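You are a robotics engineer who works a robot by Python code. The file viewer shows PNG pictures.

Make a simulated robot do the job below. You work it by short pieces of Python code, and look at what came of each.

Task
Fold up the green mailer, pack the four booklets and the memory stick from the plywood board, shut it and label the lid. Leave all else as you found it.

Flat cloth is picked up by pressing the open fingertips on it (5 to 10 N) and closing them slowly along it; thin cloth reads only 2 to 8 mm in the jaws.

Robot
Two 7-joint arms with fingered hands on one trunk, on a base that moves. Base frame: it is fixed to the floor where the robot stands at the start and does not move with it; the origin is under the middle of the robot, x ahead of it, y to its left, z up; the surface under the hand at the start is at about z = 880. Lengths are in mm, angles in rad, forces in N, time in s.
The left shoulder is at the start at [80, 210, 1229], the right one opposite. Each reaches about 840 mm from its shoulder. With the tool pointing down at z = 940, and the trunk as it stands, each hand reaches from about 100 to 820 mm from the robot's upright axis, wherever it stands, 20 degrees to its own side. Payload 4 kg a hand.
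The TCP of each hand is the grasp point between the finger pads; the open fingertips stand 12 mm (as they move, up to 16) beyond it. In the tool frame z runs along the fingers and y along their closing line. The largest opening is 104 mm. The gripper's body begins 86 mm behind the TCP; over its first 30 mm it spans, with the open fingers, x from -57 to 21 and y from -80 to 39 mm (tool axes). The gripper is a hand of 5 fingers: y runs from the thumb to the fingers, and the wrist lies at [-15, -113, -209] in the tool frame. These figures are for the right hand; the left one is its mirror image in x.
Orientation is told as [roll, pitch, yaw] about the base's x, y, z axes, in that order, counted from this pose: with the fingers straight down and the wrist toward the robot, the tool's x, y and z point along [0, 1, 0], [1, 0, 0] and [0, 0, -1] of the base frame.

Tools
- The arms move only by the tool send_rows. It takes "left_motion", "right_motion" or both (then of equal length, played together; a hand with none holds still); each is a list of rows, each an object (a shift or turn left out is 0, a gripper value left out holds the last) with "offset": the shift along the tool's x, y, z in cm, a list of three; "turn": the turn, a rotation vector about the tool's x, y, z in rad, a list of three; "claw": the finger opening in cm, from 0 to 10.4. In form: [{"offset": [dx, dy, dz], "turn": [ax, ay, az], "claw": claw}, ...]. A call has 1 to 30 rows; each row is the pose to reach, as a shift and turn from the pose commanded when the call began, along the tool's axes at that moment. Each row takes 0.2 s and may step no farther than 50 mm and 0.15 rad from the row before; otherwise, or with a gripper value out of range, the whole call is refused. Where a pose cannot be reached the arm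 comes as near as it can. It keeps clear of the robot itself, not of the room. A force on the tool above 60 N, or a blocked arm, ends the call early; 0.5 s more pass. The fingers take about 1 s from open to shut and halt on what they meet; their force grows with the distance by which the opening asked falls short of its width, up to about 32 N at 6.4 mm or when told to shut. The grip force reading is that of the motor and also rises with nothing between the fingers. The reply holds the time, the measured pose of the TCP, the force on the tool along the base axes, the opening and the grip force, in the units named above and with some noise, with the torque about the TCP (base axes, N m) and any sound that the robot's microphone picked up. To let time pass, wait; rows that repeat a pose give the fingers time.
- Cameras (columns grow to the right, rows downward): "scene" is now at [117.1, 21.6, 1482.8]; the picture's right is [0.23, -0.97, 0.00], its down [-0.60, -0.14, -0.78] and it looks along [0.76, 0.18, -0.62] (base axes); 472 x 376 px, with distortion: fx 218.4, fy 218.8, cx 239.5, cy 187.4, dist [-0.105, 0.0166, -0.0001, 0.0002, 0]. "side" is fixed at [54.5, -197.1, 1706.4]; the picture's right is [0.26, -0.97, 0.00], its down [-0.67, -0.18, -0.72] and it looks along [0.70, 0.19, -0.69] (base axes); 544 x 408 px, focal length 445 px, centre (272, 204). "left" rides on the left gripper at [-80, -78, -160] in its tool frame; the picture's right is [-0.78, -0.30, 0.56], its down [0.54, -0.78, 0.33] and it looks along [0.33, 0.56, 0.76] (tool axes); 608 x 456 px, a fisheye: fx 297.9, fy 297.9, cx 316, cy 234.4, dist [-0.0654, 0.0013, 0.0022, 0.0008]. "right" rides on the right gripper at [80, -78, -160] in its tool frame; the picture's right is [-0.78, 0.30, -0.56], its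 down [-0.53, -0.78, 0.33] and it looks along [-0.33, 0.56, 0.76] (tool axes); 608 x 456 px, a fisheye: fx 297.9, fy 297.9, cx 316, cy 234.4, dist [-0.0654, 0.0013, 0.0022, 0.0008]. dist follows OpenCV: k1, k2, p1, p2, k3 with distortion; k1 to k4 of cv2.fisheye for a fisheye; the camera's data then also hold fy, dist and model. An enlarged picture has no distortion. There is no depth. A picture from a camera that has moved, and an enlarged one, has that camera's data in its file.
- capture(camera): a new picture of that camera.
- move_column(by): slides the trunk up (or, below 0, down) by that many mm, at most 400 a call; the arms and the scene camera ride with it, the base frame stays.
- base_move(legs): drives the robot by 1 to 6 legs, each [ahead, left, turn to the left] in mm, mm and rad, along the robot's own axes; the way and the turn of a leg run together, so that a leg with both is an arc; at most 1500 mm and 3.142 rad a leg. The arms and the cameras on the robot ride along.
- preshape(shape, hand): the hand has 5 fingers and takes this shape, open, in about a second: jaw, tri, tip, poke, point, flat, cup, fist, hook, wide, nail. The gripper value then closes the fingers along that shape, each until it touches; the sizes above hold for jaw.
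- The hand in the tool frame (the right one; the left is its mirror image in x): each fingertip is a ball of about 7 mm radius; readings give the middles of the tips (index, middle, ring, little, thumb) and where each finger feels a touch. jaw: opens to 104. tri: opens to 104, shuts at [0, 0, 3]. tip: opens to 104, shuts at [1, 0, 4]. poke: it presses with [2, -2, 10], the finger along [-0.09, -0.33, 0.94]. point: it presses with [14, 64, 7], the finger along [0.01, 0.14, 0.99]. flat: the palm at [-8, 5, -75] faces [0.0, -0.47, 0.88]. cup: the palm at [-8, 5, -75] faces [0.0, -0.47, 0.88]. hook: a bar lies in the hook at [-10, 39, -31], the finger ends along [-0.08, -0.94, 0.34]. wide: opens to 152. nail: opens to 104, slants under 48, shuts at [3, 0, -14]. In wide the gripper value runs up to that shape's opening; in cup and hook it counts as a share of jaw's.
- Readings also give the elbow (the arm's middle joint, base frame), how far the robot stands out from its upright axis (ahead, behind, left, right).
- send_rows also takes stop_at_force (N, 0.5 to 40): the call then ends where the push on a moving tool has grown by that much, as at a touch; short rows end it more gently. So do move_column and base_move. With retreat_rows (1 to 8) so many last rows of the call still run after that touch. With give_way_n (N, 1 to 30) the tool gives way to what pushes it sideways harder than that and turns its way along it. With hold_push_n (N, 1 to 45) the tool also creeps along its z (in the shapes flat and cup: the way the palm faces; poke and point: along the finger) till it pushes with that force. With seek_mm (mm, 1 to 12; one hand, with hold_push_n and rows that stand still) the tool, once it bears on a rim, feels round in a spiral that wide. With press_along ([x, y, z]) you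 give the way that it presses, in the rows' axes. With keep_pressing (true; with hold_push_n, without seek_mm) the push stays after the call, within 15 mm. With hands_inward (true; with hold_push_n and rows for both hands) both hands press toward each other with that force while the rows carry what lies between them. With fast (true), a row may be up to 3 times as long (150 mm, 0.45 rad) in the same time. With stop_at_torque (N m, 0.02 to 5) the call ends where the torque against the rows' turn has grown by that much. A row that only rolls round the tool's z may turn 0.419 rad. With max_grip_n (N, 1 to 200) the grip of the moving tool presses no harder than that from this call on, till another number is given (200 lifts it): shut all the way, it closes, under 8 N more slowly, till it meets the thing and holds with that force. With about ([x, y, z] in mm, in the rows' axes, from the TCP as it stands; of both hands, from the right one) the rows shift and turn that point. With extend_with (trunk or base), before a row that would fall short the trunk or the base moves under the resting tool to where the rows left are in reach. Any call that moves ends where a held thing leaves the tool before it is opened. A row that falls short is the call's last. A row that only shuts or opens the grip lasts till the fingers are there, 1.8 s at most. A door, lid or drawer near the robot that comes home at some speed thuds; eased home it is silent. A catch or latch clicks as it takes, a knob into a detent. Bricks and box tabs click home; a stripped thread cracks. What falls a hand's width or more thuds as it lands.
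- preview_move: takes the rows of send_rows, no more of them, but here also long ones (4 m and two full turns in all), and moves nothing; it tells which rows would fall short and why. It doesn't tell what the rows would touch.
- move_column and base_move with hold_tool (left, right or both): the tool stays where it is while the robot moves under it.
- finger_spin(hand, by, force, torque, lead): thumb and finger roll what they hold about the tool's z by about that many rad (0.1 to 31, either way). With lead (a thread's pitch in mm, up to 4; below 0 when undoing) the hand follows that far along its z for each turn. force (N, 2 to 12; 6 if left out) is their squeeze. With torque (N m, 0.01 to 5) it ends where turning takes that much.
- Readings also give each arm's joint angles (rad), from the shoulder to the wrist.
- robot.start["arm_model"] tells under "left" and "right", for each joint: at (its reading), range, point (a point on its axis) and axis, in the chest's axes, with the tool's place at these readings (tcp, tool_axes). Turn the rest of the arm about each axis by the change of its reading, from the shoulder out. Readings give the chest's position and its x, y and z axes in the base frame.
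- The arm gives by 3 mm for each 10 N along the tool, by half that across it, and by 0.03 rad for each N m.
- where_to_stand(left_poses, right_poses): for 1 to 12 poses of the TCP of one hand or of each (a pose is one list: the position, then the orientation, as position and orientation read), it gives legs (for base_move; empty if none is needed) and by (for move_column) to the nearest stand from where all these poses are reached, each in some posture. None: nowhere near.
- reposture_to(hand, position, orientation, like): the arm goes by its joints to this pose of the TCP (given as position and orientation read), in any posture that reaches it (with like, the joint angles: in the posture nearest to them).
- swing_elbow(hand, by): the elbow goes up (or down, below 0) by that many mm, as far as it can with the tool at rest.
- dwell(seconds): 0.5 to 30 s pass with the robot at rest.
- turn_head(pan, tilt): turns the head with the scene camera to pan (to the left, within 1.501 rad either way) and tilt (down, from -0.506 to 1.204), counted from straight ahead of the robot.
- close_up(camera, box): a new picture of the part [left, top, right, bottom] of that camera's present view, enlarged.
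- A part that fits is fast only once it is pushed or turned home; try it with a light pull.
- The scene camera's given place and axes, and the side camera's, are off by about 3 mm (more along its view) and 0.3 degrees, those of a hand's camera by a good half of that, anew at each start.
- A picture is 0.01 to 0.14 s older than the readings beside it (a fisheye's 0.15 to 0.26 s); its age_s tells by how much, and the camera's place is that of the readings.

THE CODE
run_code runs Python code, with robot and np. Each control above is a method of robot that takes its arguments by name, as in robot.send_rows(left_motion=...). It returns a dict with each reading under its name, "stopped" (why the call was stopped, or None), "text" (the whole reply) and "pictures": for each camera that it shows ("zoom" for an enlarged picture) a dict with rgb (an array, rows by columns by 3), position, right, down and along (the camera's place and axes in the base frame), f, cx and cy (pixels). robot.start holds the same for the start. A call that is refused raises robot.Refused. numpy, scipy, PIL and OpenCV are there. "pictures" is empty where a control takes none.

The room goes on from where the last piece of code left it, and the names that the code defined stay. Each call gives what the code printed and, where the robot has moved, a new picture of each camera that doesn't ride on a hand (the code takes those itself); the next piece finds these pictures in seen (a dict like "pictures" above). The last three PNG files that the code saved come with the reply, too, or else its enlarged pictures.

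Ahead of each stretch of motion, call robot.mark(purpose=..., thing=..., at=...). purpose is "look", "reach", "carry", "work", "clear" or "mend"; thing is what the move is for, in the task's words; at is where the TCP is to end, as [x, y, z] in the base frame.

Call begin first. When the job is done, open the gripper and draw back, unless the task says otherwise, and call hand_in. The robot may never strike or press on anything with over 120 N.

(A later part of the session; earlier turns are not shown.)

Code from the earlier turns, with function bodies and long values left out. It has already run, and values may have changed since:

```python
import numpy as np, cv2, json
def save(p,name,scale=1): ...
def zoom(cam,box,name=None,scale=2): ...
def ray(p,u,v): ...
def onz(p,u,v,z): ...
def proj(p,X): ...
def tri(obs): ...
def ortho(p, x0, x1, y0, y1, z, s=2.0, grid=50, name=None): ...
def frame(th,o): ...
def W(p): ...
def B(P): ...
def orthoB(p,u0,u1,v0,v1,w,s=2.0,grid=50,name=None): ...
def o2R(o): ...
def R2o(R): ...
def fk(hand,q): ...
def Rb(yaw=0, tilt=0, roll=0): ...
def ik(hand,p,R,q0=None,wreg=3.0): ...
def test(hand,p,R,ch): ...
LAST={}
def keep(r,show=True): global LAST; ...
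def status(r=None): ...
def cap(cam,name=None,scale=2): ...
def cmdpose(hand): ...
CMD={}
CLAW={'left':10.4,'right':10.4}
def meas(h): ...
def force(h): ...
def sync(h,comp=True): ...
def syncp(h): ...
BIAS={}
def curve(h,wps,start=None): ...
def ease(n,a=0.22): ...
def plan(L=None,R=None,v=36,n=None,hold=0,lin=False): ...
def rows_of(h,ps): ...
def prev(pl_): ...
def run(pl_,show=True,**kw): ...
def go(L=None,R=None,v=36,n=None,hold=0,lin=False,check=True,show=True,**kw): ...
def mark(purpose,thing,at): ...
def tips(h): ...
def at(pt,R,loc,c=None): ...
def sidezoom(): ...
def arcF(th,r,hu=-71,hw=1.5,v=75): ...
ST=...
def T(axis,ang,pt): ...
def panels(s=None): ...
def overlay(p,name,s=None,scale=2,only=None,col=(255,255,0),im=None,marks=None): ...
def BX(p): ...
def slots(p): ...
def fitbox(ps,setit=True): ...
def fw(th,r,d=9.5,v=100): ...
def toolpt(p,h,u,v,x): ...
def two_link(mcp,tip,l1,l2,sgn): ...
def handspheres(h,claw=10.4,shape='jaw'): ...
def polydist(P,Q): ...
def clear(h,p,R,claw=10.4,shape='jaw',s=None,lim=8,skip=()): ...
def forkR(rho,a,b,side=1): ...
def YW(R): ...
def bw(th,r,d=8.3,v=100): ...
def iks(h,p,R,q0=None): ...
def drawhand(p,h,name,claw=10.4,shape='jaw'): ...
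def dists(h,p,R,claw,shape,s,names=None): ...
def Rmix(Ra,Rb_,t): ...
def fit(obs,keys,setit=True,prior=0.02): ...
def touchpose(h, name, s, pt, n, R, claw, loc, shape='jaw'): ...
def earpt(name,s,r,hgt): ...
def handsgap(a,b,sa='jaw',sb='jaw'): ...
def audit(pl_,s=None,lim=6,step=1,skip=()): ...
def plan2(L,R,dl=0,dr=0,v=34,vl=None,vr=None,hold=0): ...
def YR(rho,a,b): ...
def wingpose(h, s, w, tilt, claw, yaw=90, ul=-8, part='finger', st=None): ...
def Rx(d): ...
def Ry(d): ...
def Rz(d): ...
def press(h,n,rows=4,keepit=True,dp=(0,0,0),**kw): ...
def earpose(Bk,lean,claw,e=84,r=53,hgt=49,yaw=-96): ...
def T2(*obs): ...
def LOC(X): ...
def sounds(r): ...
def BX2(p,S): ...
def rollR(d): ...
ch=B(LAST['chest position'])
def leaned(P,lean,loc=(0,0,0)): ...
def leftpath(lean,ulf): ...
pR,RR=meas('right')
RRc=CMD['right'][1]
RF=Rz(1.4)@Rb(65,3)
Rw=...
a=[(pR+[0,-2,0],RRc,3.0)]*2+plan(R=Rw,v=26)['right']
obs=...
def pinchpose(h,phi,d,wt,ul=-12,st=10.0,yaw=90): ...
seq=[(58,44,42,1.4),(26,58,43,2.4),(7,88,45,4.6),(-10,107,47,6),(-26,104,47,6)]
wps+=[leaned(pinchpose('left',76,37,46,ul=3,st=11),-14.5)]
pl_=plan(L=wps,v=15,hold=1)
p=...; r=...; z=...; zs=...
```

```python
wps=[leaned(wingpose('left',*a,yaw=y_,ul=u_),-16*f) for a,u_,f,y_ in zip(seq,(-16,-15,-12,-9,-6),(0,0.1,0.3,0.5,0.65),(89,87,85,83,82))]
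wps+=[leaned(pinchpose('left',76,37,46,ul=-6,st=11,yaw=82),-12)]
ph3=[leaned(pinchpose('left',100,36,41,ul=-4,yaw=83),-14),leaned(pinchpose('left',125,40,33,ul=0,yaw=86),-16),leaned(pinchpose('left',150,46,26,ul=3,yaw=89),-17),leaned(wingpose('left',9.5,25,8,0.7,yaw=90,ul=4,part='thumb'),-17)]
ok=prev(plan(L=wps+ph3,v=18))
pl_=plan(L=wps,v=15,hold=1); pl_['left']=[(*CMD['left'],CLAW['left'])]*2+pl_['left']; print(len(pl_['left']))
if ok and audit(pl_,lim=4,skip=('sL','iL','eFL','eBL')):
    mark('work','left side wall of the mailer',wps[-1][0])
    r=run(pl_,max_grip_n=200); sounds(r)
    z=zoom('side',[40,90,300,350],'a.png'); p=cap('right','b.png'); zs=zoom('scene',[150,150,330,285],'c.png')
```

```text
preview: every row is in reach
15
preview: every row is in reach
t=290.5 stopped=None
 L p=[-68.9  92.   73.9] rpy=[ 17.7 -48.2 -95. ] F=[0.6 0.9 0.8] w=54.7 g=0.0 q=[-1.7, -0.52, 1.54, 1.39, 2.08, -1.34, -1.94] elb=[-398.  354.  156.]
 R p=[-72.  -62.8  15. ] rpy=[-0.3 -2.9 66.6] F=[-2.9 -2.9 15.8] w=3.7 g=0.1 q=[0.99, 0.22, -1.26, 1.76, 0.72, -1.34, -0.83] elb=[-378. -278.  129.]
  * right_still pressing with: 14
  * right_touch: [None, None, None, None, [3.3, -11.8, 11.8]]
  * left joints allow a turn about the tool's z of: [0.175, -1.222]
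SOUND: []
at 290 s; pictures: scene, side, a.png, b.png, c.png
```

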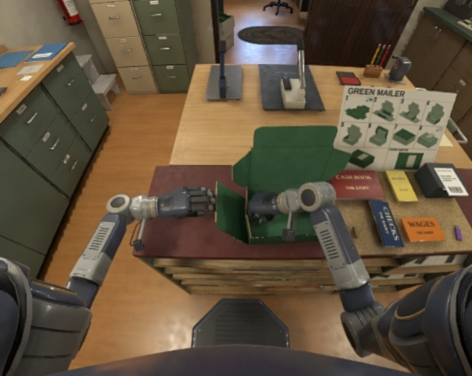

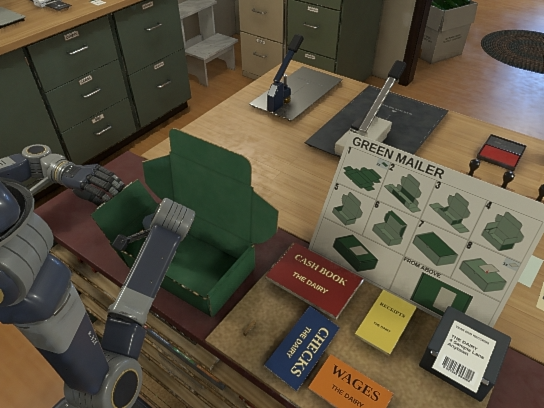

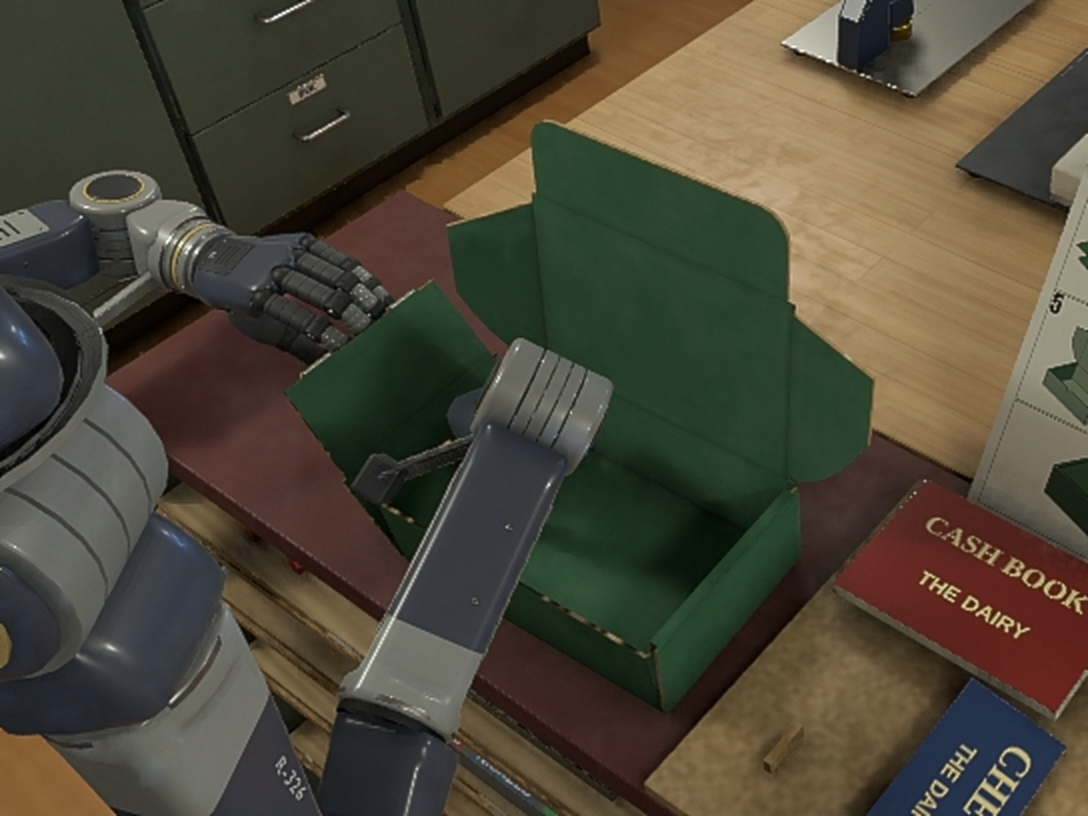

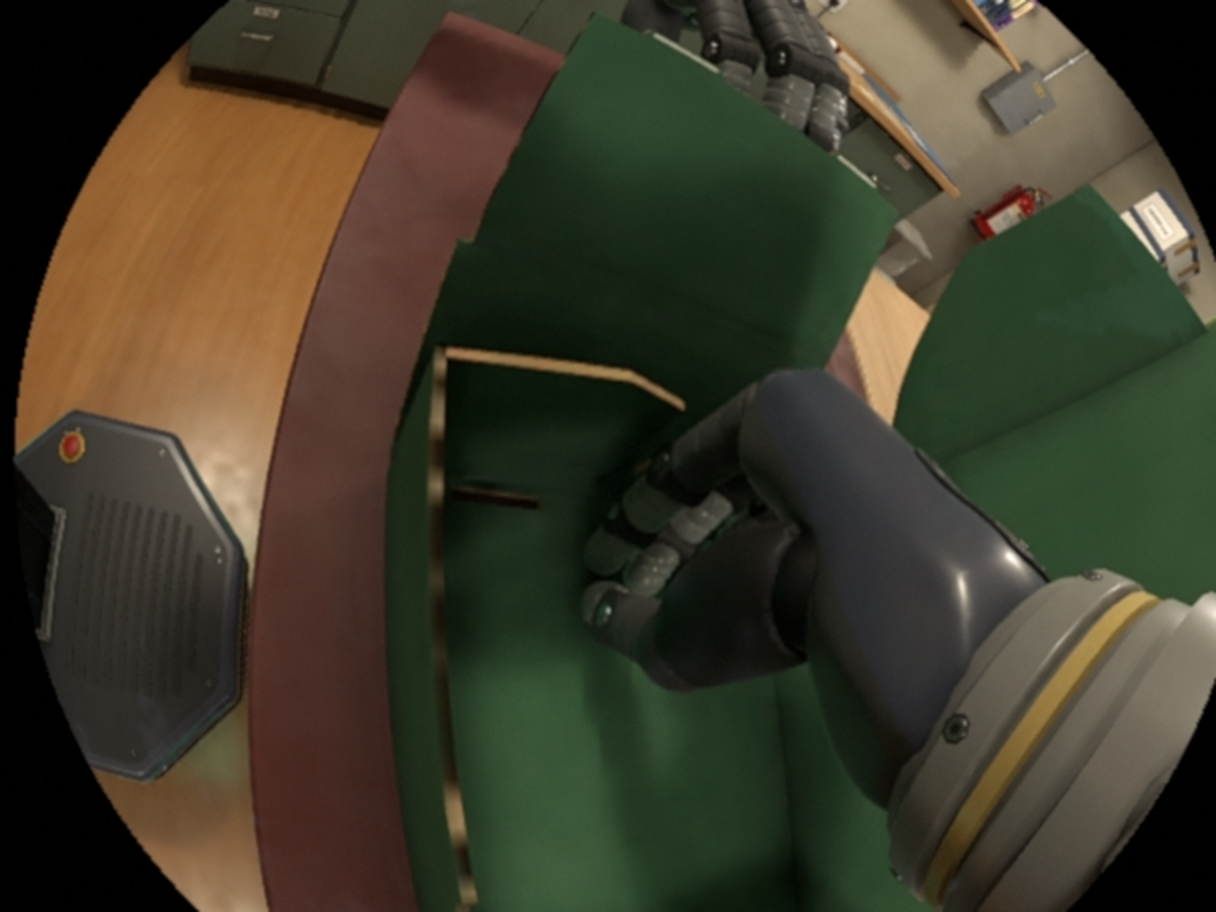

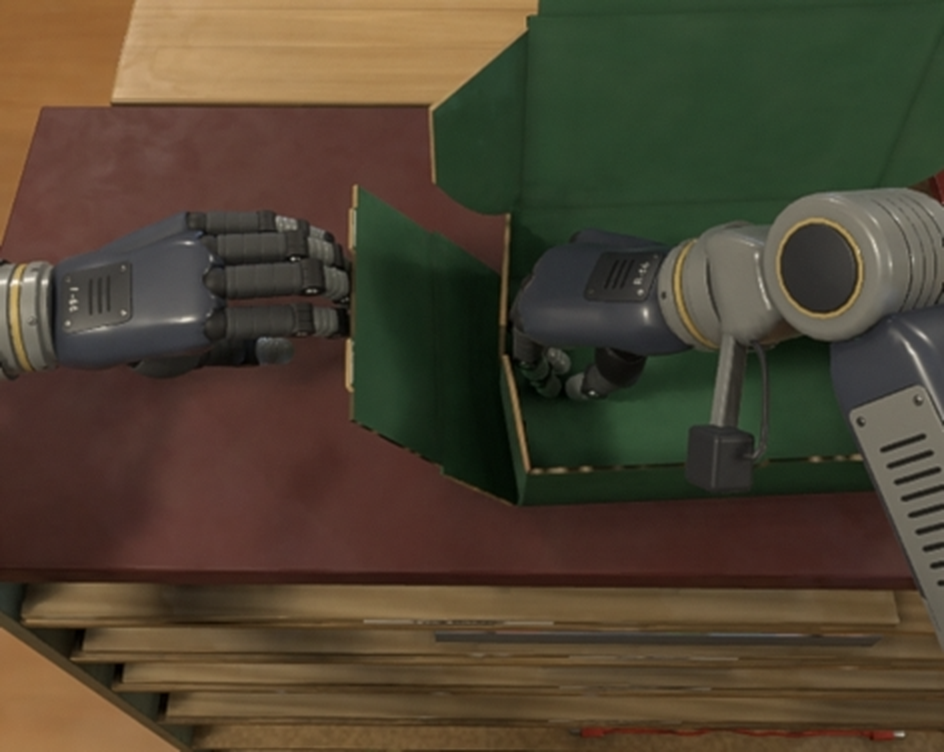

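```python
ST.update(u=-63,v=-152,yaw=1,sL=50,iL=8,eFL=85,eBL=85)
obs=[(zs,'iL',1,351,421),(zs,'iL',10,357,186),(zs,'sL',1,442,474),(zs,'F',5,527,471),(zs,'F',6,520,504),(zs,'B',2,508,214),(z,'iL',1,286,391),(z,'iL',10,434,280),(z,'F',1,652,651),(z,'F',0,667,710),(z,'B',0,800,560),(z,'B',1,797,488),(z,'lid',1,795,305),(z,'lid',2,533,196),(p,'F',5,441,350),(p,'eFL',2,684,406),(p,'eFL',3,630,374),(p,'iL',1,595,14),(p,'iL',10,899,212),(p,'sL',1,458,240),(p,'slotL-1',0,539,507)]
fit(obs,['u','v','yaw','sL','iL','F','Bk','lid','eFL'])
overlay(p,'b.png')
zi=zoom('side',[200,220,544,408],'a.png')
for dv in (-140,-170,-200):
    q=np.array(LAST['left_joint angles'])
    for k in range(1,5): q,e,ea=ik('left',CMD['left'][0]-ch-[0,dv*k/4,0],CMD['left'][1],q,wreg=0.5)
    print(dv,'now',round(e,1),np.round(q,2).tolist()); out=[]
    w_=[wingpose('left',*a,yaw=86,ul=-14) for a in [(50,95,46,5),(20,100,46,5.6),(-10,107,47,6),(-26,104,47,6)]]+[leaned(pinchpose('left',*a,ul=-8),l) for a,l in [((76,37,46),-3),((100,36,41),-4),((125,40,33),-6),((150,46,26),-7)]]+[leaned(wingpose('left',9.5,25,8,0.7,yaw=90,ul=-6,part='thumb'),-8)]
    for P in w_:
        q,e,ea=ik('left',P[0]-ch-[0,dv,0],P[1],q,wreg=0.5); out.append((round(float(e),1),round(float(q[0]),2),round(float(q[2]),2)))
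    print(out)
```

```text
{'u': -60.8, 'v': -151.5, 'yaw': 3.1, 'sL': 53.3, 'iL': 1.2, 'F': 85.7, 'Bk': 88.1, 'lid': -4.3, 'eFL': 82.6} err [0.5 2.1 0.2 1.9 1.  2.8 2.6 3.5 2.3 1.1 3.5 1.8 2.8 1.9 2.2 1.2 0.9 2.1 1.4 1.  2.2]
-140 now 0.0 [-1.74, -0.73, 1.71, 1.06, 2.24, -1.66, -2.07]
[(0.0, -1.67, 1.58), (0.0, -1.67, 1.56), (0.0, -1.69, 1.53), (0.0, -1.7, 1.52), (0.0, -1.84, 1.59), (0.0, -1.82, 1.53), (0.0, -1.82, 1.47), (0.0, -1.85, 1.41), (0.6, -1.87, 1.57)]
-170 now 0.0 [-1.77, -0.78, 1.74, 0.96, 2.27, -1.74, -2.11]
[(0.0, -1.69, 1.62), (0.0, -1.68, 1.59), (0.0, -1.68, 1.57), (0.0, -1.69, 1.55), (0.0, -1.82, 1.61), (0.0, -1.8, 1.55), (0.0, -1.78, 1.49), (0.0, -1.8, 1.43), (0.0, -1.84, 1.39)]
-200 now 0.0 [-1.81, -0.83, 1.77, 0.84, 2.3, -1.81, -2.16]
[(0.0, -1.71, 1.65), (0.0, -1.69, 1.62), (0.0, -1.69, 1.6), (0.0, -1.69, 1.58), (0.0, -1.82, 1.63), (0.0, -1.78, 1.57), (0.0, -1.75, 1.51), (0.0, -1.75, 1.45), (0.0, -1.78, 1.41)]
at 290 s; pictures: b.png, a.png
```

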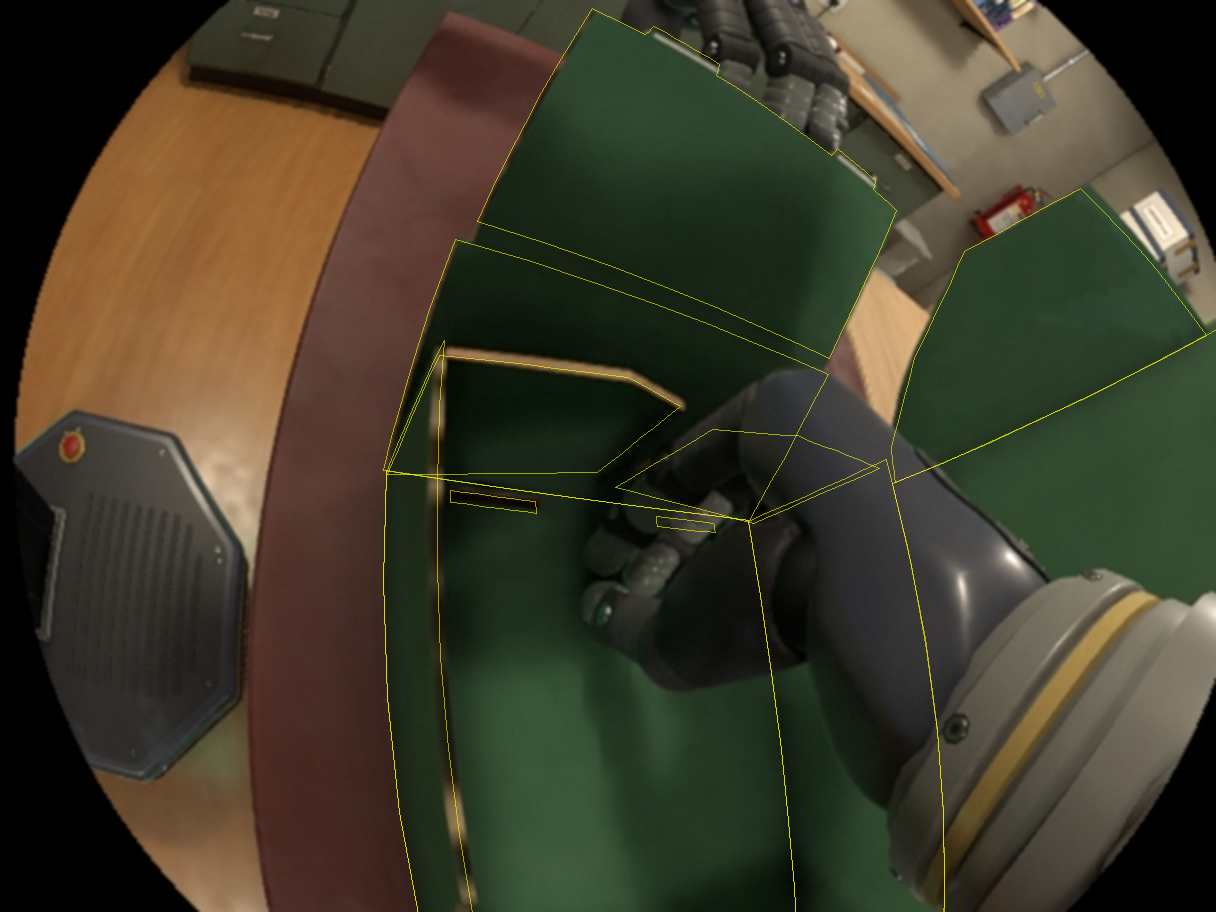

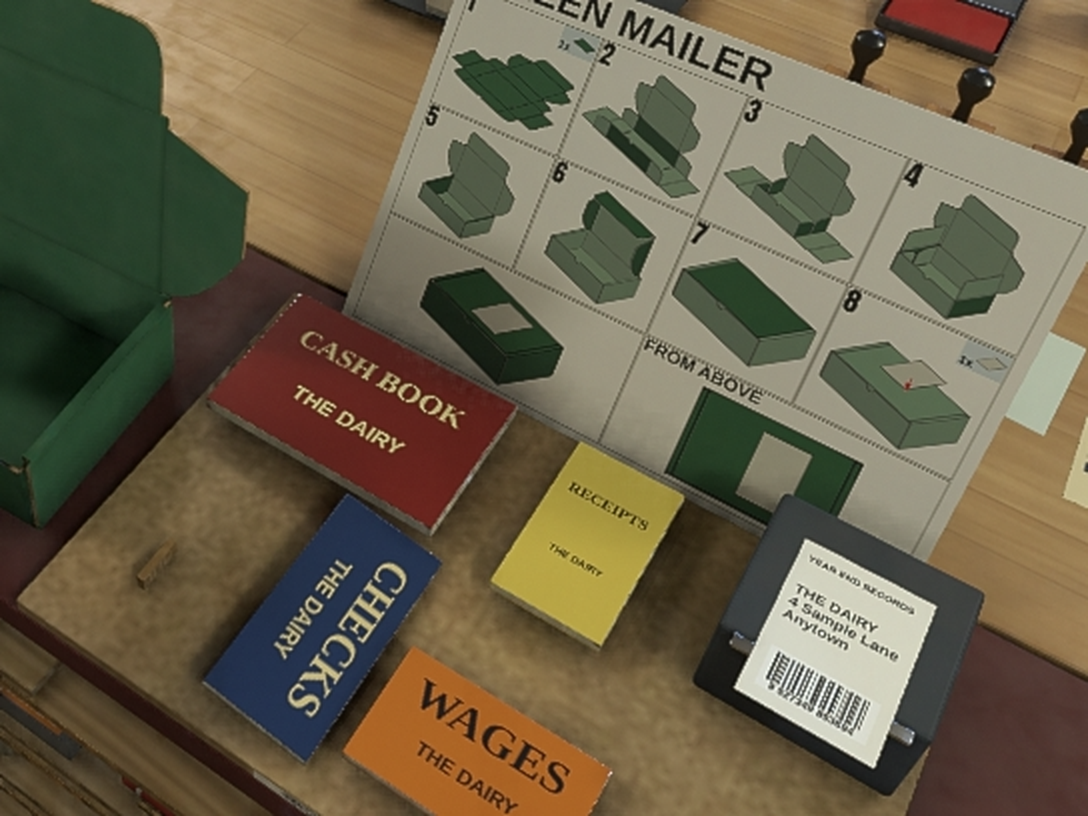

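```python
mark('mend','mailer (follow it to the right)',CMD['left'][0])
pl0,pr0=meas('left')[0],meas('right')[0]
r=keep(robot.base_move(legs=[[0,-190,0]],hold_tool='both'))
print(r['text'][-420:]); sounds(r)
print(BIAS)
z=zoom('side',[60,110,320,370],'a.png'); p=cap('right','b.png'); overlay(p,'b.png')
```

```text
t=295.3 stopped=None
 L p=[-68.2  91.8  74.1] rpy=[ 17.9 -48.3 -95. ] F=[-0.9 -0.1  0.5] w=54.6 g=0.1 q=[-1.78, -0.8, 1.76, 0.92, 2.27, -1.78, -2.12] elb=[-371.  223.  209.]
 R p=[-68.5 -61.1  15. ] rpy=[ 0.1 -3.  66.7] F=[-1.4  1.1 13.7] w=2.6 g=0.0 q=[0.11, 0.55, -1.14, 1.48, 0.59, -1.01, -0.13] elb=[-247. -440.  158.]
  * left_touch: [None, [12.0, 55.6, -9.7], None, None, None]
  * right_still pressing with: 14
  * right_touch: [None, None, None, None, [4.2, -13.3, 11.8]]
 [4.2, -13.3, 11.8]]
right_joint angles: [0.112, 0.553, -1.143, 1.477, 0.59, -1.014, -0.134]
right_elbow: [359.1, -54.2, 1038.4]
trunk travel left (down, up): [-675.0, 165.0]
robot x, y, heading: [233.7, 254.0, -0.366]
stands out: [470.0, 270.0, 561.0, 310.0]
chest position: [233.7, 252.3, 1300.4]
chest axes: [[0.9353, -0.3539, -0.0008], [0.3539, 0.9353, -0.0011], [0.0011, 0.0007, 1.0]]
head pan, tilt: [0.002, 0.979]
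SOUND: []
{'left': array([ 0.9,  1.3, -0.5]), 'right': array([ 1.5,  0.9, -0.4])}
at 295 s; pictures: scene, side, a.png, b.png
```

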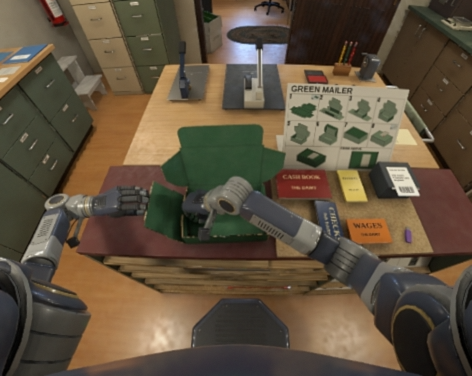

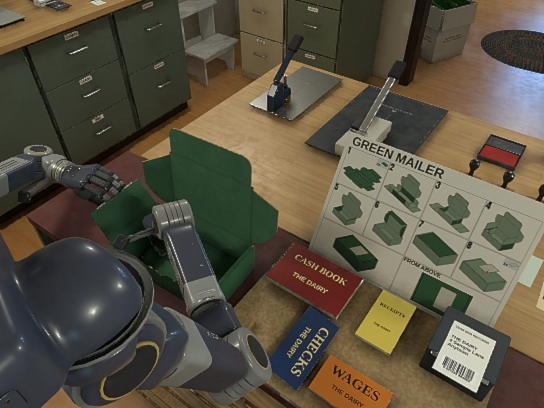

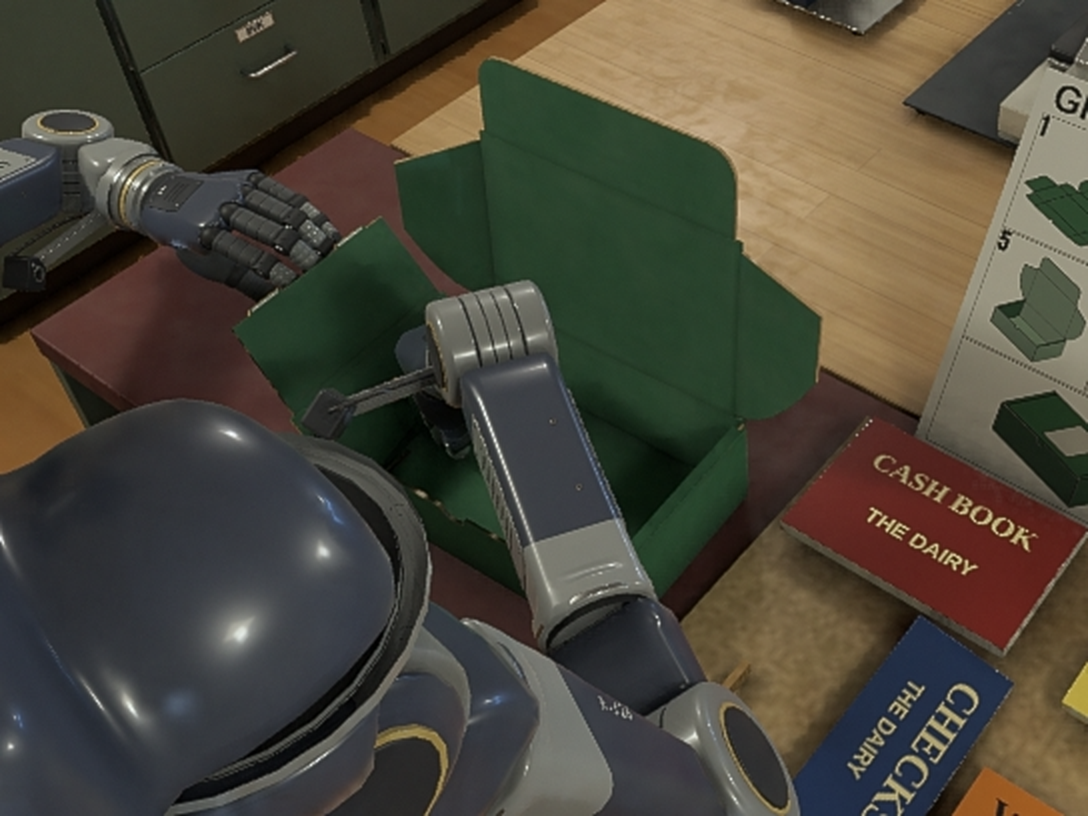

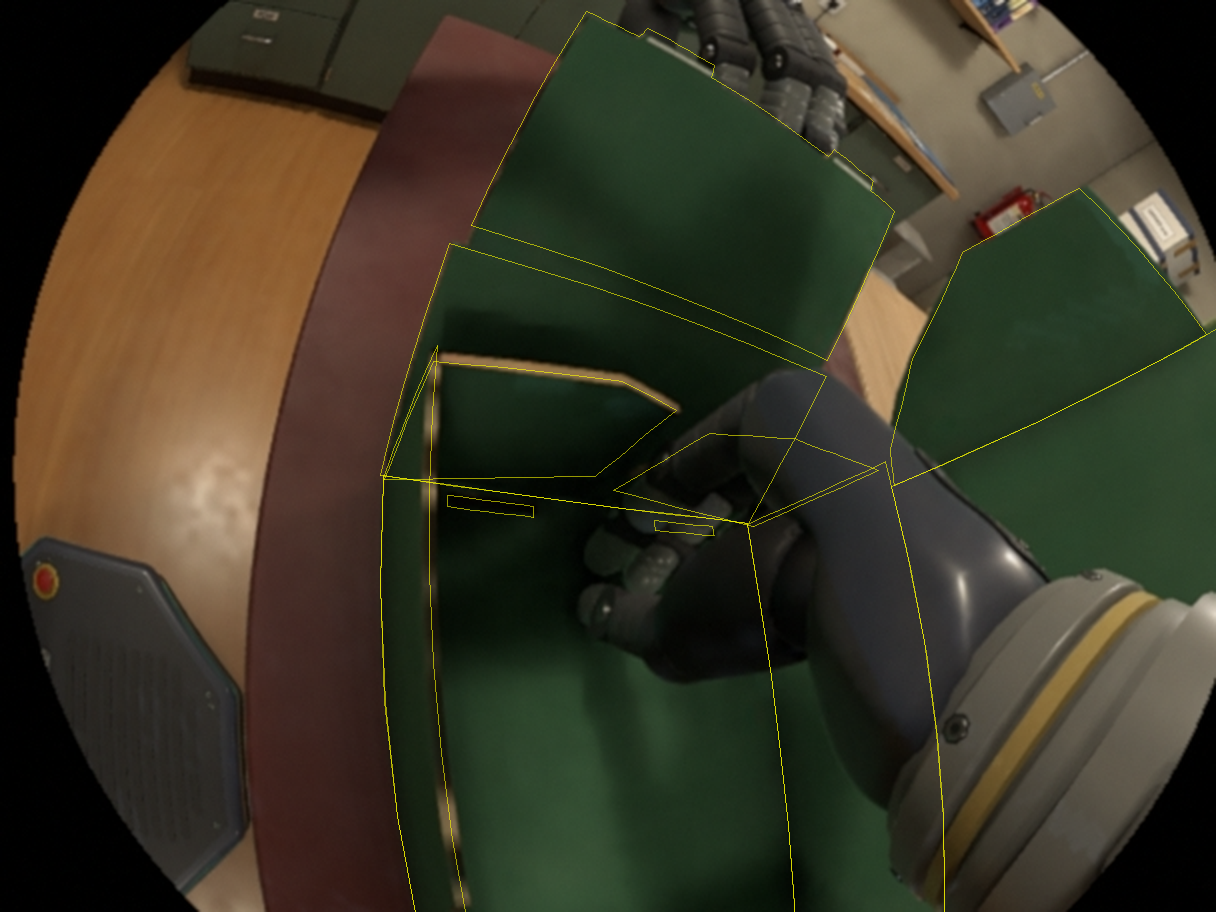

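```python
syncp('left'); syncp('right'); ch=B(LAST['chest position']); print(ch,CMD['left'][0],CMD['right'][0])
RF=Rz(3)@Rb(62,0); pR=meas('right')[0]; tg=BX([-8,-25,17])
mark('mend','floor of the mailer',tg)
r=go(R=[(pR+[0,-14,12],Rmix(CMD['right'][1],RF,0.2),0.3),(tg+[0,14,10],RF,0.3),(tg,RF,0.3)],v=24,show=False)
mark('work','mailer (hold it down)',tg)
r=press('right',20,rows=5)
```

```text
[-473.6 -198.6  420.4] [-68.2  92.   73.3] [-68.2 -61.2   8.2]
preview: every row is in reach
t=298.6 stopped=None
 L p=[-67.5  91.3  73.2] rpy=[ 17.9 -48.3 -95. ] F=[-0.1  0.2 -1.1] w=54.6 g=0.0 q=[-1.78, -0.8, 1.76, 0.92, 2.27, -1.78, -2.12] elb=[-372.  222.  207.]
 R p=[ -68.6 -178.8   13.6] rpy=[ 0.1 -0.2 65.1] F=[-1.9 -1.7 19.6] w=4.6 g=0.0 q=[0.58, 0.36, -1.22, 1.68, 0.63, -1.21, -0.46] elb=[-320. -479.  137.]
  * left_mean force: [0.23, 0.46, 0.19]
  * right_mean force: [-1.24, -1.02, 15.68]
  * right_still pressing with: 20
  * right_touch: [[11.1, 9.1, 11.6], None, None, None, [3.3, -13.5, 12.1]]
  * right joints allow a turn about the tool's z of: [2.094, -2.967]
at 299 s; pictures: scene, side
```

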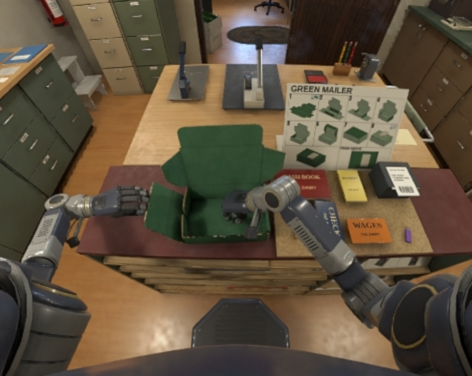

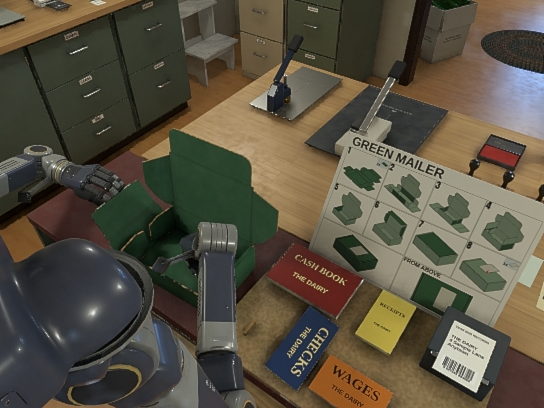

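```python
wps=[leaned(wingpose('left',*a,yaw=y_,ul=-12),l) for a,y_,l in [((60,86,46,5.2),83,-9),((22,92,46,5.4),85,-6),((-8,108,47,6),86,-4),((-26,104,47,6),87,-4)]]
wps+=[leaned(pinchpose('left',76,37,46,ul=-10,st=11,yaw=87),-4)]
ph3=[leaned(pinchpose('left',100,36,41,ul=-8,yaw=88),-4),leaned(pinchpose('left',125,40,33,ul=-6,yaw=89),-5),leaned(pinchpose('left',150,46,26,ul=-5,yaw=90),-6),leaned(wingpose('left',9.5,25,8,0.7,yaw=91,ul=-5,part='thumb'),-6)]
ok=prev(plan(L=wps+ph3,v=18))
pl_=plan(L=wps,v=14,hold=1); print(len(pl_['left']))
if ok and audit(pl_,lim=4,skip=('sL','iL','eFL','eBL')):
    mark('work','left side wall of the mailer',wps[-1][0])
    r=run(pl_); sounds(r)
    p=cap('right','b.png'); zs=zoom('scene',[140,150,300,270],'c.png')
```

```text
preview: every row is in reach
14
preview: every row is in reach
t=301.9 stopped=None
 L p=[-77.5 -35.9  76.7] rpy=[  5.9 -48.8 -88.3] F=[-1.2  9.8  3. ] w=56.9 g=0.0 q=[-1.73, -0.62, 1.63, 1.28, 2.15, -1.51, -1.84] elb=[-388.  185.  176.]
 R p=[ -67.9 -176.8   14.1] rpy=[-0.3 -0.5 65. ] F=[ 1.5 -0.8 18.4] w=3.6 g=0.0 q=[0.6, 0.35, -1.22, 1.69, 0.62, -1.2, -0.47] elb=[-323. -479.  136.]
  * left_touch: [[-9.6, 37.6, 10.5], [7.0, 38.4, 12.5], None, None, None]
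  * right_still pressing with: 20
  * right_touch: [[7.3, 5.3, 7.8], [-6.9, 5.2, 11.3], None, None, [5.7, -4.8, 7.8]]
  * left joints allow a turn about the tool's z of: [0.175, -1.396]
SOUND: []
at 304 s; pictures: scene, side, b.png, c.png
```

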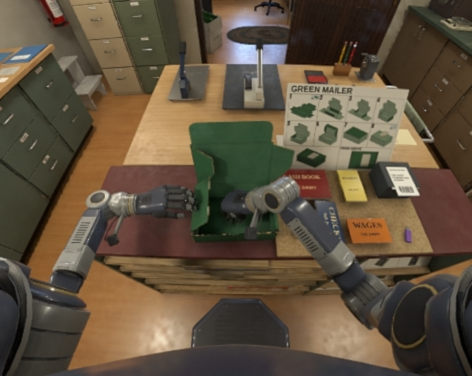

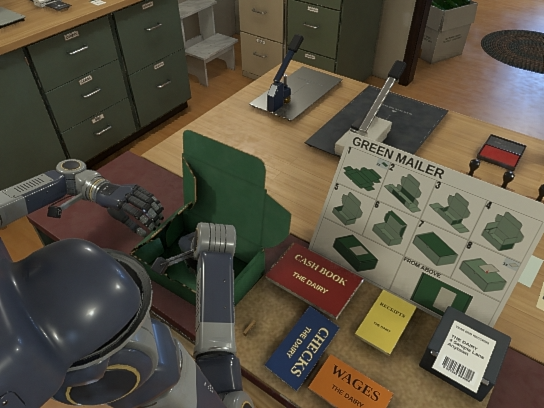

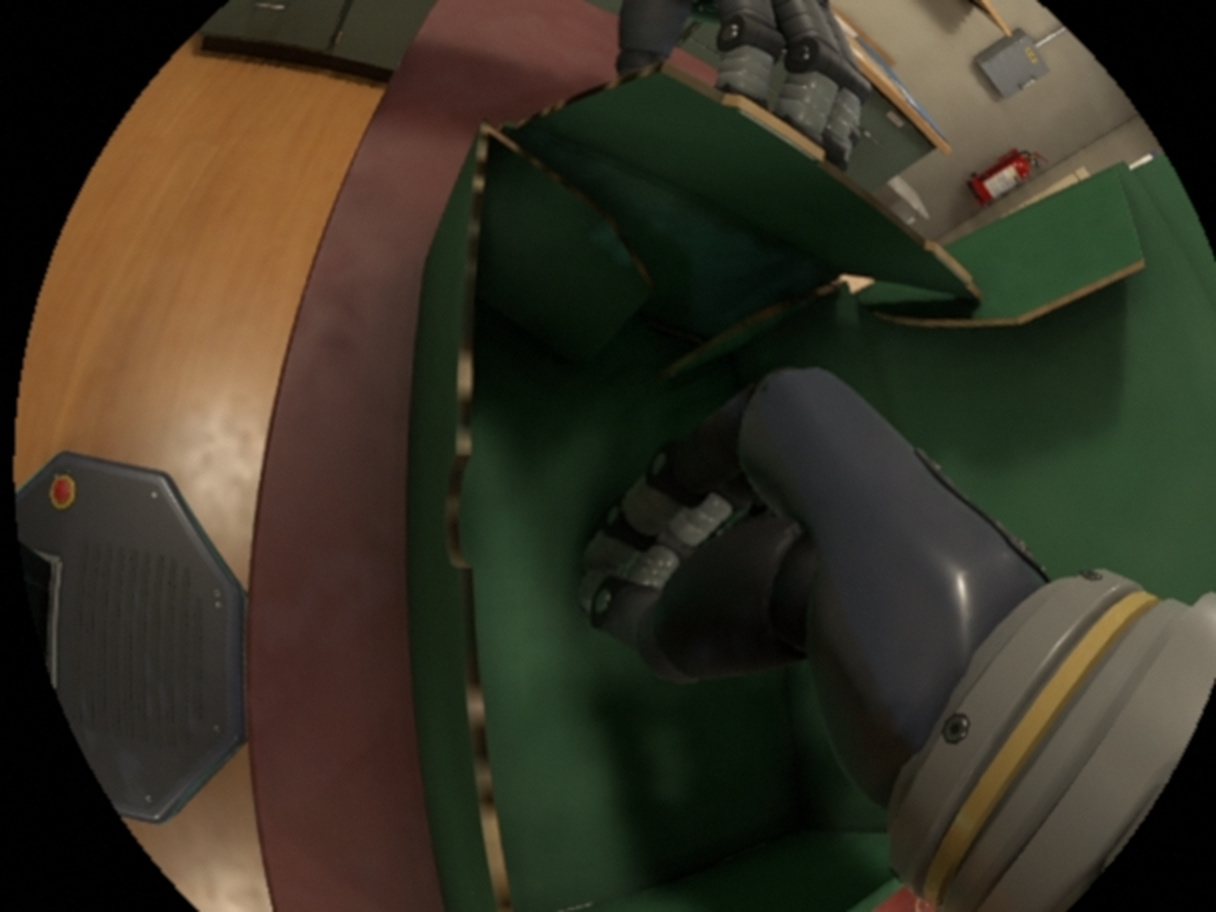

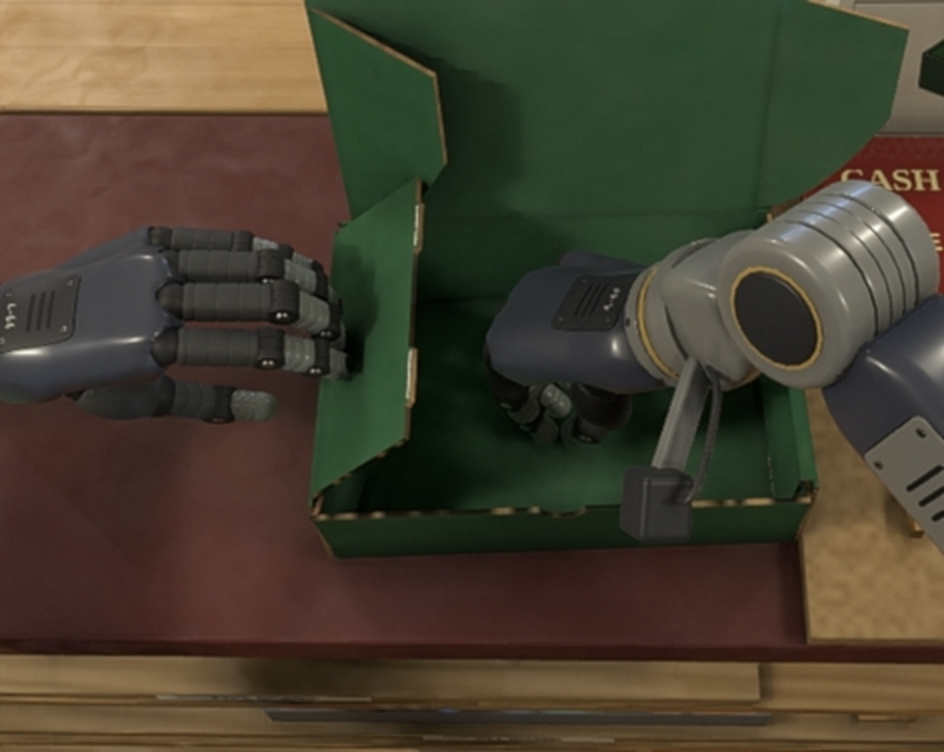

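```python
pl=cap('left','a.png'); z=zoom('side',[100,110,320,330],'b.png')
ST.update(v=-172,sL=92,pL=15,iL=28,dL=140,eFL=115,eBL=130)
obs=[(zs,'iL',1,407,440),(zs,'iL',10,420,182),(zs,'F',5,314,516),(zs,'F',6,335,556),(zs,'F',1,815,497),(zs,'F',0,800,540),(zs,'B',1,772,208),(zs,'dL',4,436,76),(zs,'dL',3,445,162),(zs,'dL',5,314,10),(p,'F',5,484,124),(p,'F',6,426,262),(p,'eFL',2,652,284),(p,'eBL',2,666,376),(p,'iL',1,665,66),(p,'iL',10,979,298),(p,'dL',4,1143,262),(p,'dL',3,1022,321),(p,'dL',5,1122,166),(p,'B',2,845,282)]
fit(obs,['u','v','yaw','sL','pL','iL','F','Bk','lid','eFL','eBL','dL'])
overlay(p,'c.png')
pLm,RLm=meas('left')
for t in LAST['left_fingertips']: print(np.round(LOC(pLm+RLm@np.array(t)),1))
print(np.round(panels()['base']),np.round([LOC(x) for x in panels()['dL']]),np.round([LOC(x) for x in panels()['iL'][[0,1,10,11]]]))
```

```text
{'u': -56.9, 'v': -178.3, 'yaw': 3.4, 'sL': 89.7, 'pL': 15.7, 'iL': 28.9, 'F': 85.0, 'Bk': 88.0, 'lid': -11.1, 'eFL': 117.6, 'eBL': 124.8, 'dL': 154.2} err [ 0.4  2.8  2.3  3.9  1.   4.8  4.7  2.2  4.6  1.9  1.5  1.4  3.5 29.4  2.   2.9  4.7  2.5  8.   3. ]
[-18.5 116.3 101. ]
[ -1.7 114.9 102.8]
[ 14.8 122.5 105. ]
[ 28.7 129.6 115.8]
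[-10.7 165.1  46.8]
[[-129. -304.    2.]
 [  29. -295.    2.]
 [  15.  -52.    2.]
 [-143.  -62.    2.]] [[ 82. 111.  76.]
 [ 77.  99.  82.]
 [ 71.  76. 107.]
 [ 69.  53. 145.]
 [ 82.  53. 200.]
 [114. 111. 215.]] [[-76. 120.  82.]
 [-73.  71. 133.]
 [ 73.  71. 133.]
 [ 76. 120.  82.]]
at 304 s; pictures: a.png, b.png, c.png
```

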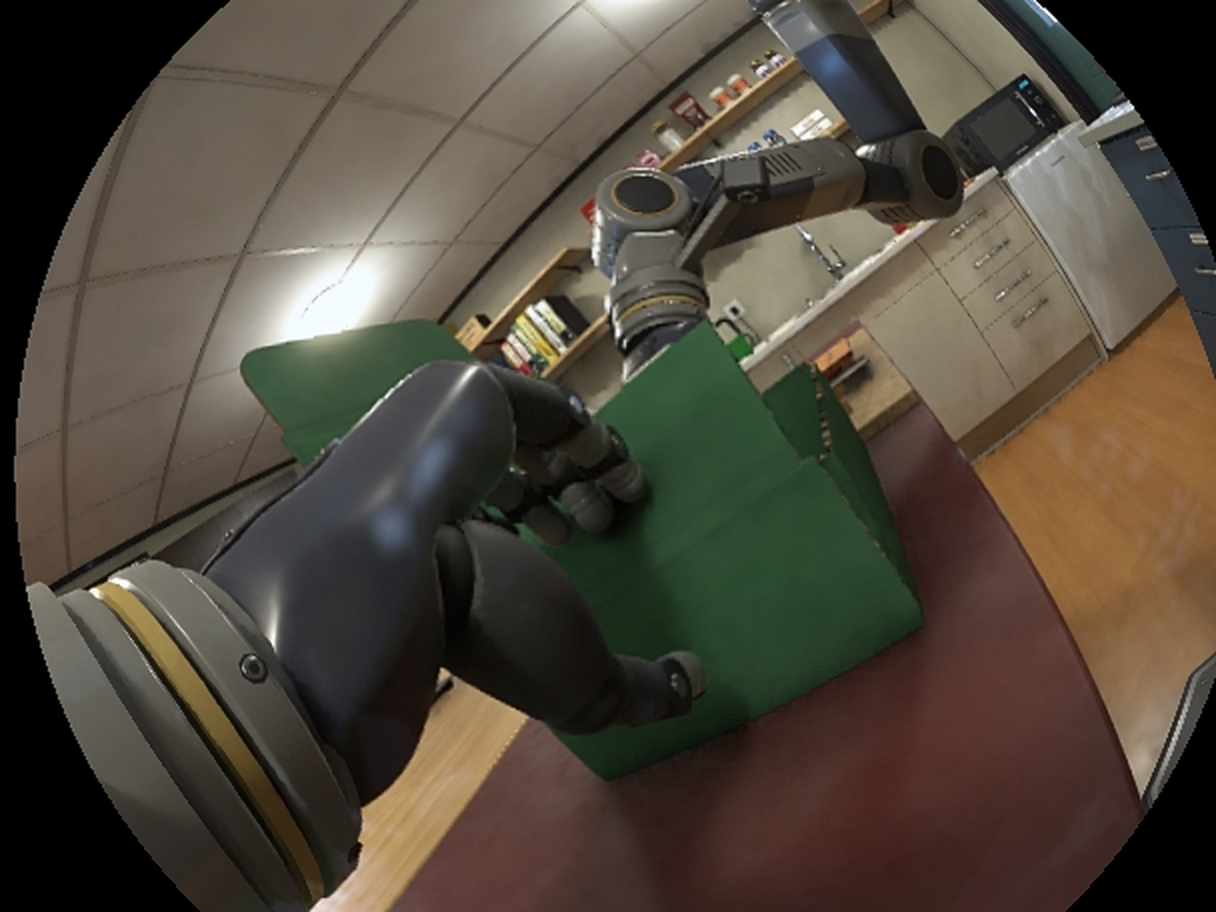

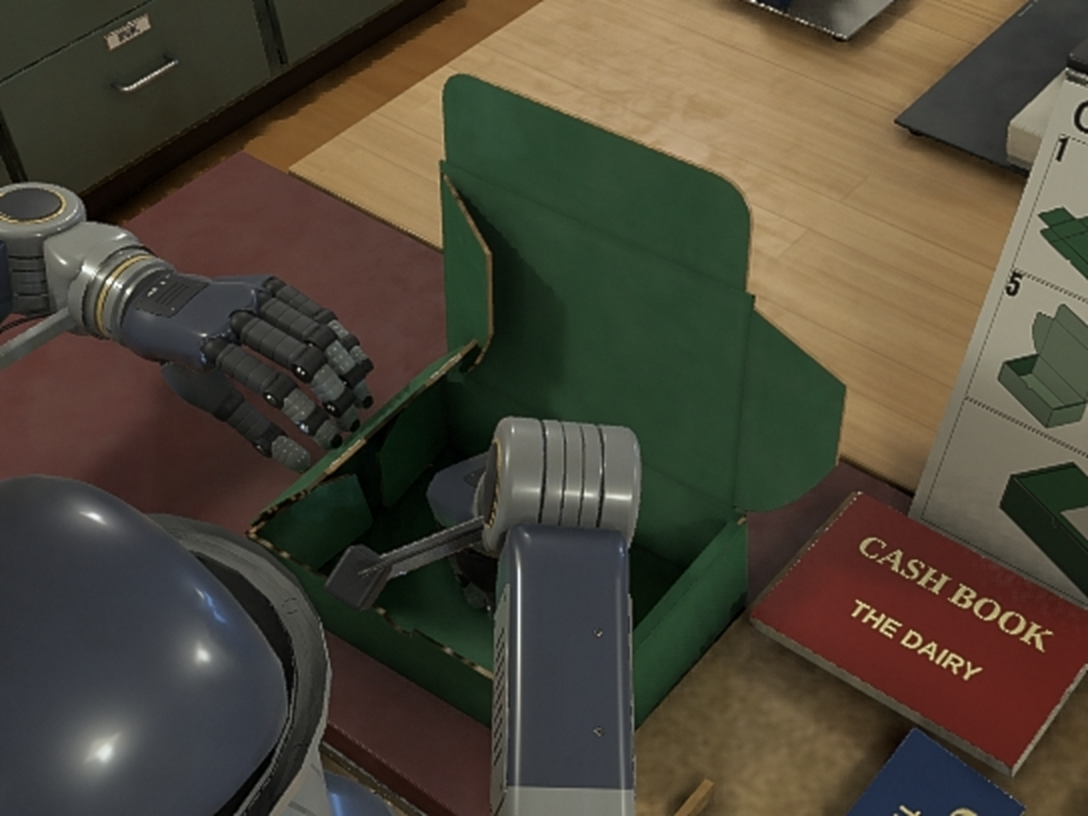

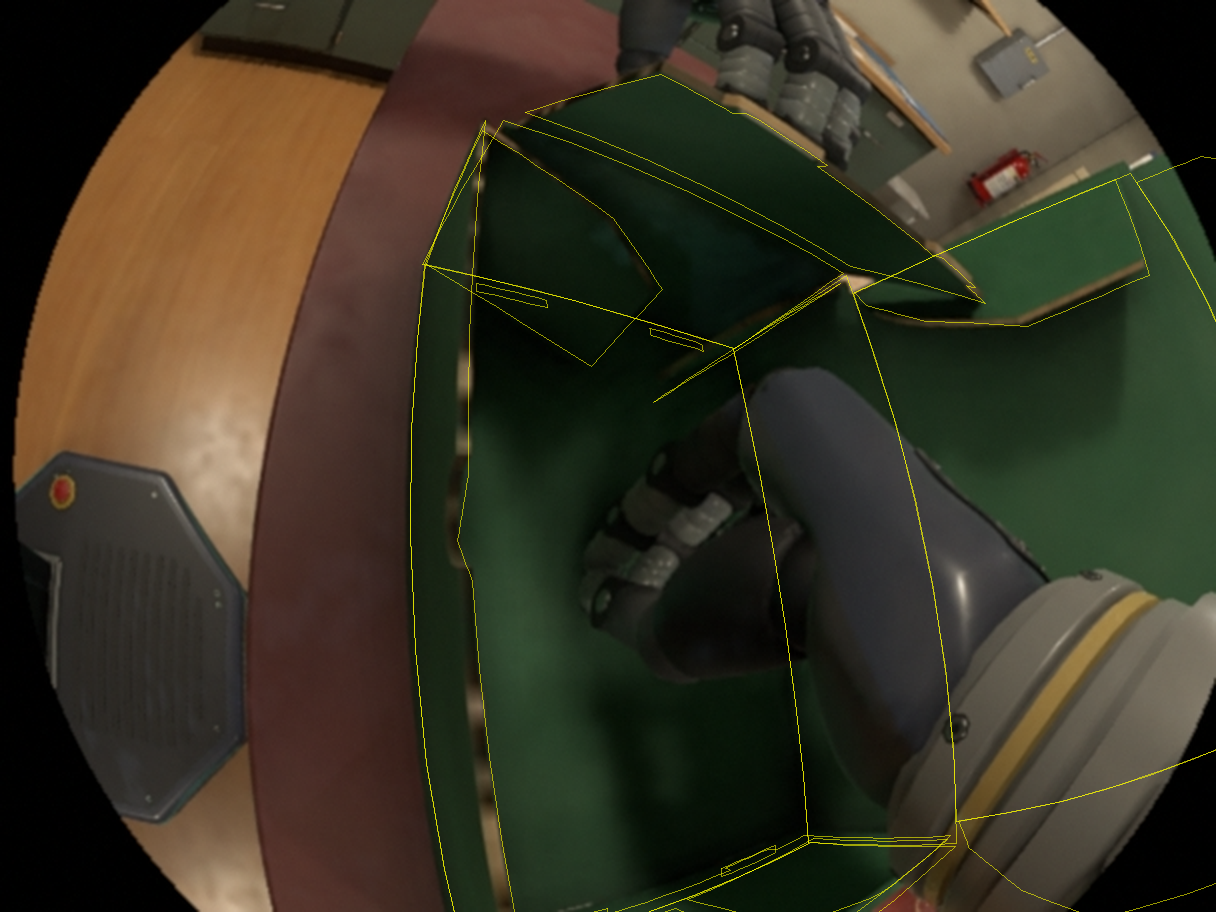

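```python
wps=[leaned(wingpose('left',-10,113,48,5.7,yaw=87,ul=-9),-4),leaned(wingpose('left',-20,116,48,5.8,yaw=87,ul=-8),-4),leaned(wingpose('left',-31,107,48,5.8,yaw=87,ul=-8),-4),leaned(pinchpose('left',80,37,45,ul=-8,st=11,yaw=87),-4)]
ph3=[leaned(pinchpose('left',100,36,41,ul=-8,yaw=88),-4),leaned(pinchpose('left',125,40,33,ul=-6,yaw=89),-5),leaned(pinchpose('left',150,46,26,ul=-5,yaw=90),-6),leaned(wingpose('left',9.5,25,8,0.7,yaw=91,ul=-5,part='thumb'),-6)]
for w_ in wps: print(np.round(w_[0]),round(w_[2],1),round(handsgap(w_,(*meas('right'),0.3))))
print([round(handsgap(w_,(*meas('right'),0.3))) for w_ in ph3], LOC(meas('right')[0]))
ok=prev(plan(L=wps+ph3,v=18))
if ok:
    mark('work','left inner wall of the mailer',wps[-1][0])
    r=go(L=wps,n=8,hold=2); sounds(r)
    p=cap('right','b.png'); zs=zoom('scene',[140,150,300,270],'c.png')
```

```text
[-75. -41.  89.] 5.7 68
[-74. -51.  92.] 5.8 58
[-73. -62.  83.] 5.8 46
[-70. -69.  72.] 5.4 37
[34, 30, 27, 40] [-10.9   2.2  14.1]
preview: every row is in reach
preview: every row is in reach
t=306.2 stopped=None
 L p=[-72.  -67.2  72.6] rpy=[  5.8 -46.5 -87.7] F=[-2.2  5.5  3.5] w=54.0 g=5.3 q=[-1.75, -0.6, 1.59, 1.34, 2.1, -1.4, -1.8] elb=[-385.  177.  171.]
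 R p=[ -68.  -175.3   15.2] rpy=[-0.3 -0.4 65.1] F=[ 2.8  3.1 20. ] w=3.2 g=0.0 q=[0.58, 0.36, -1.22, 1.69, 0.62, -1.2, -0.46] elb=[-320. -478.  138.]
  * left_mean force: [0.31, 5.02, 2.24]
  * left_touch: [[-5.7, 32.3, 8.8], [6.4, 33.8, 12.2], None, None, [-1.0, -28.3, 7.0]]
  * right_mean force: [3.11, 1.52, 20.12]
  * right_still pressing with: 20
  * right_touch: [[9.8, 9.7, 11.9], None, None, None, [3.0, -14.2, 12.0]]
  * left joints allow a turn about the tool's z of: [0.175, -1.222]
SOUND: []
at 307 s; pictures: scene, side, b.png, c.png
```

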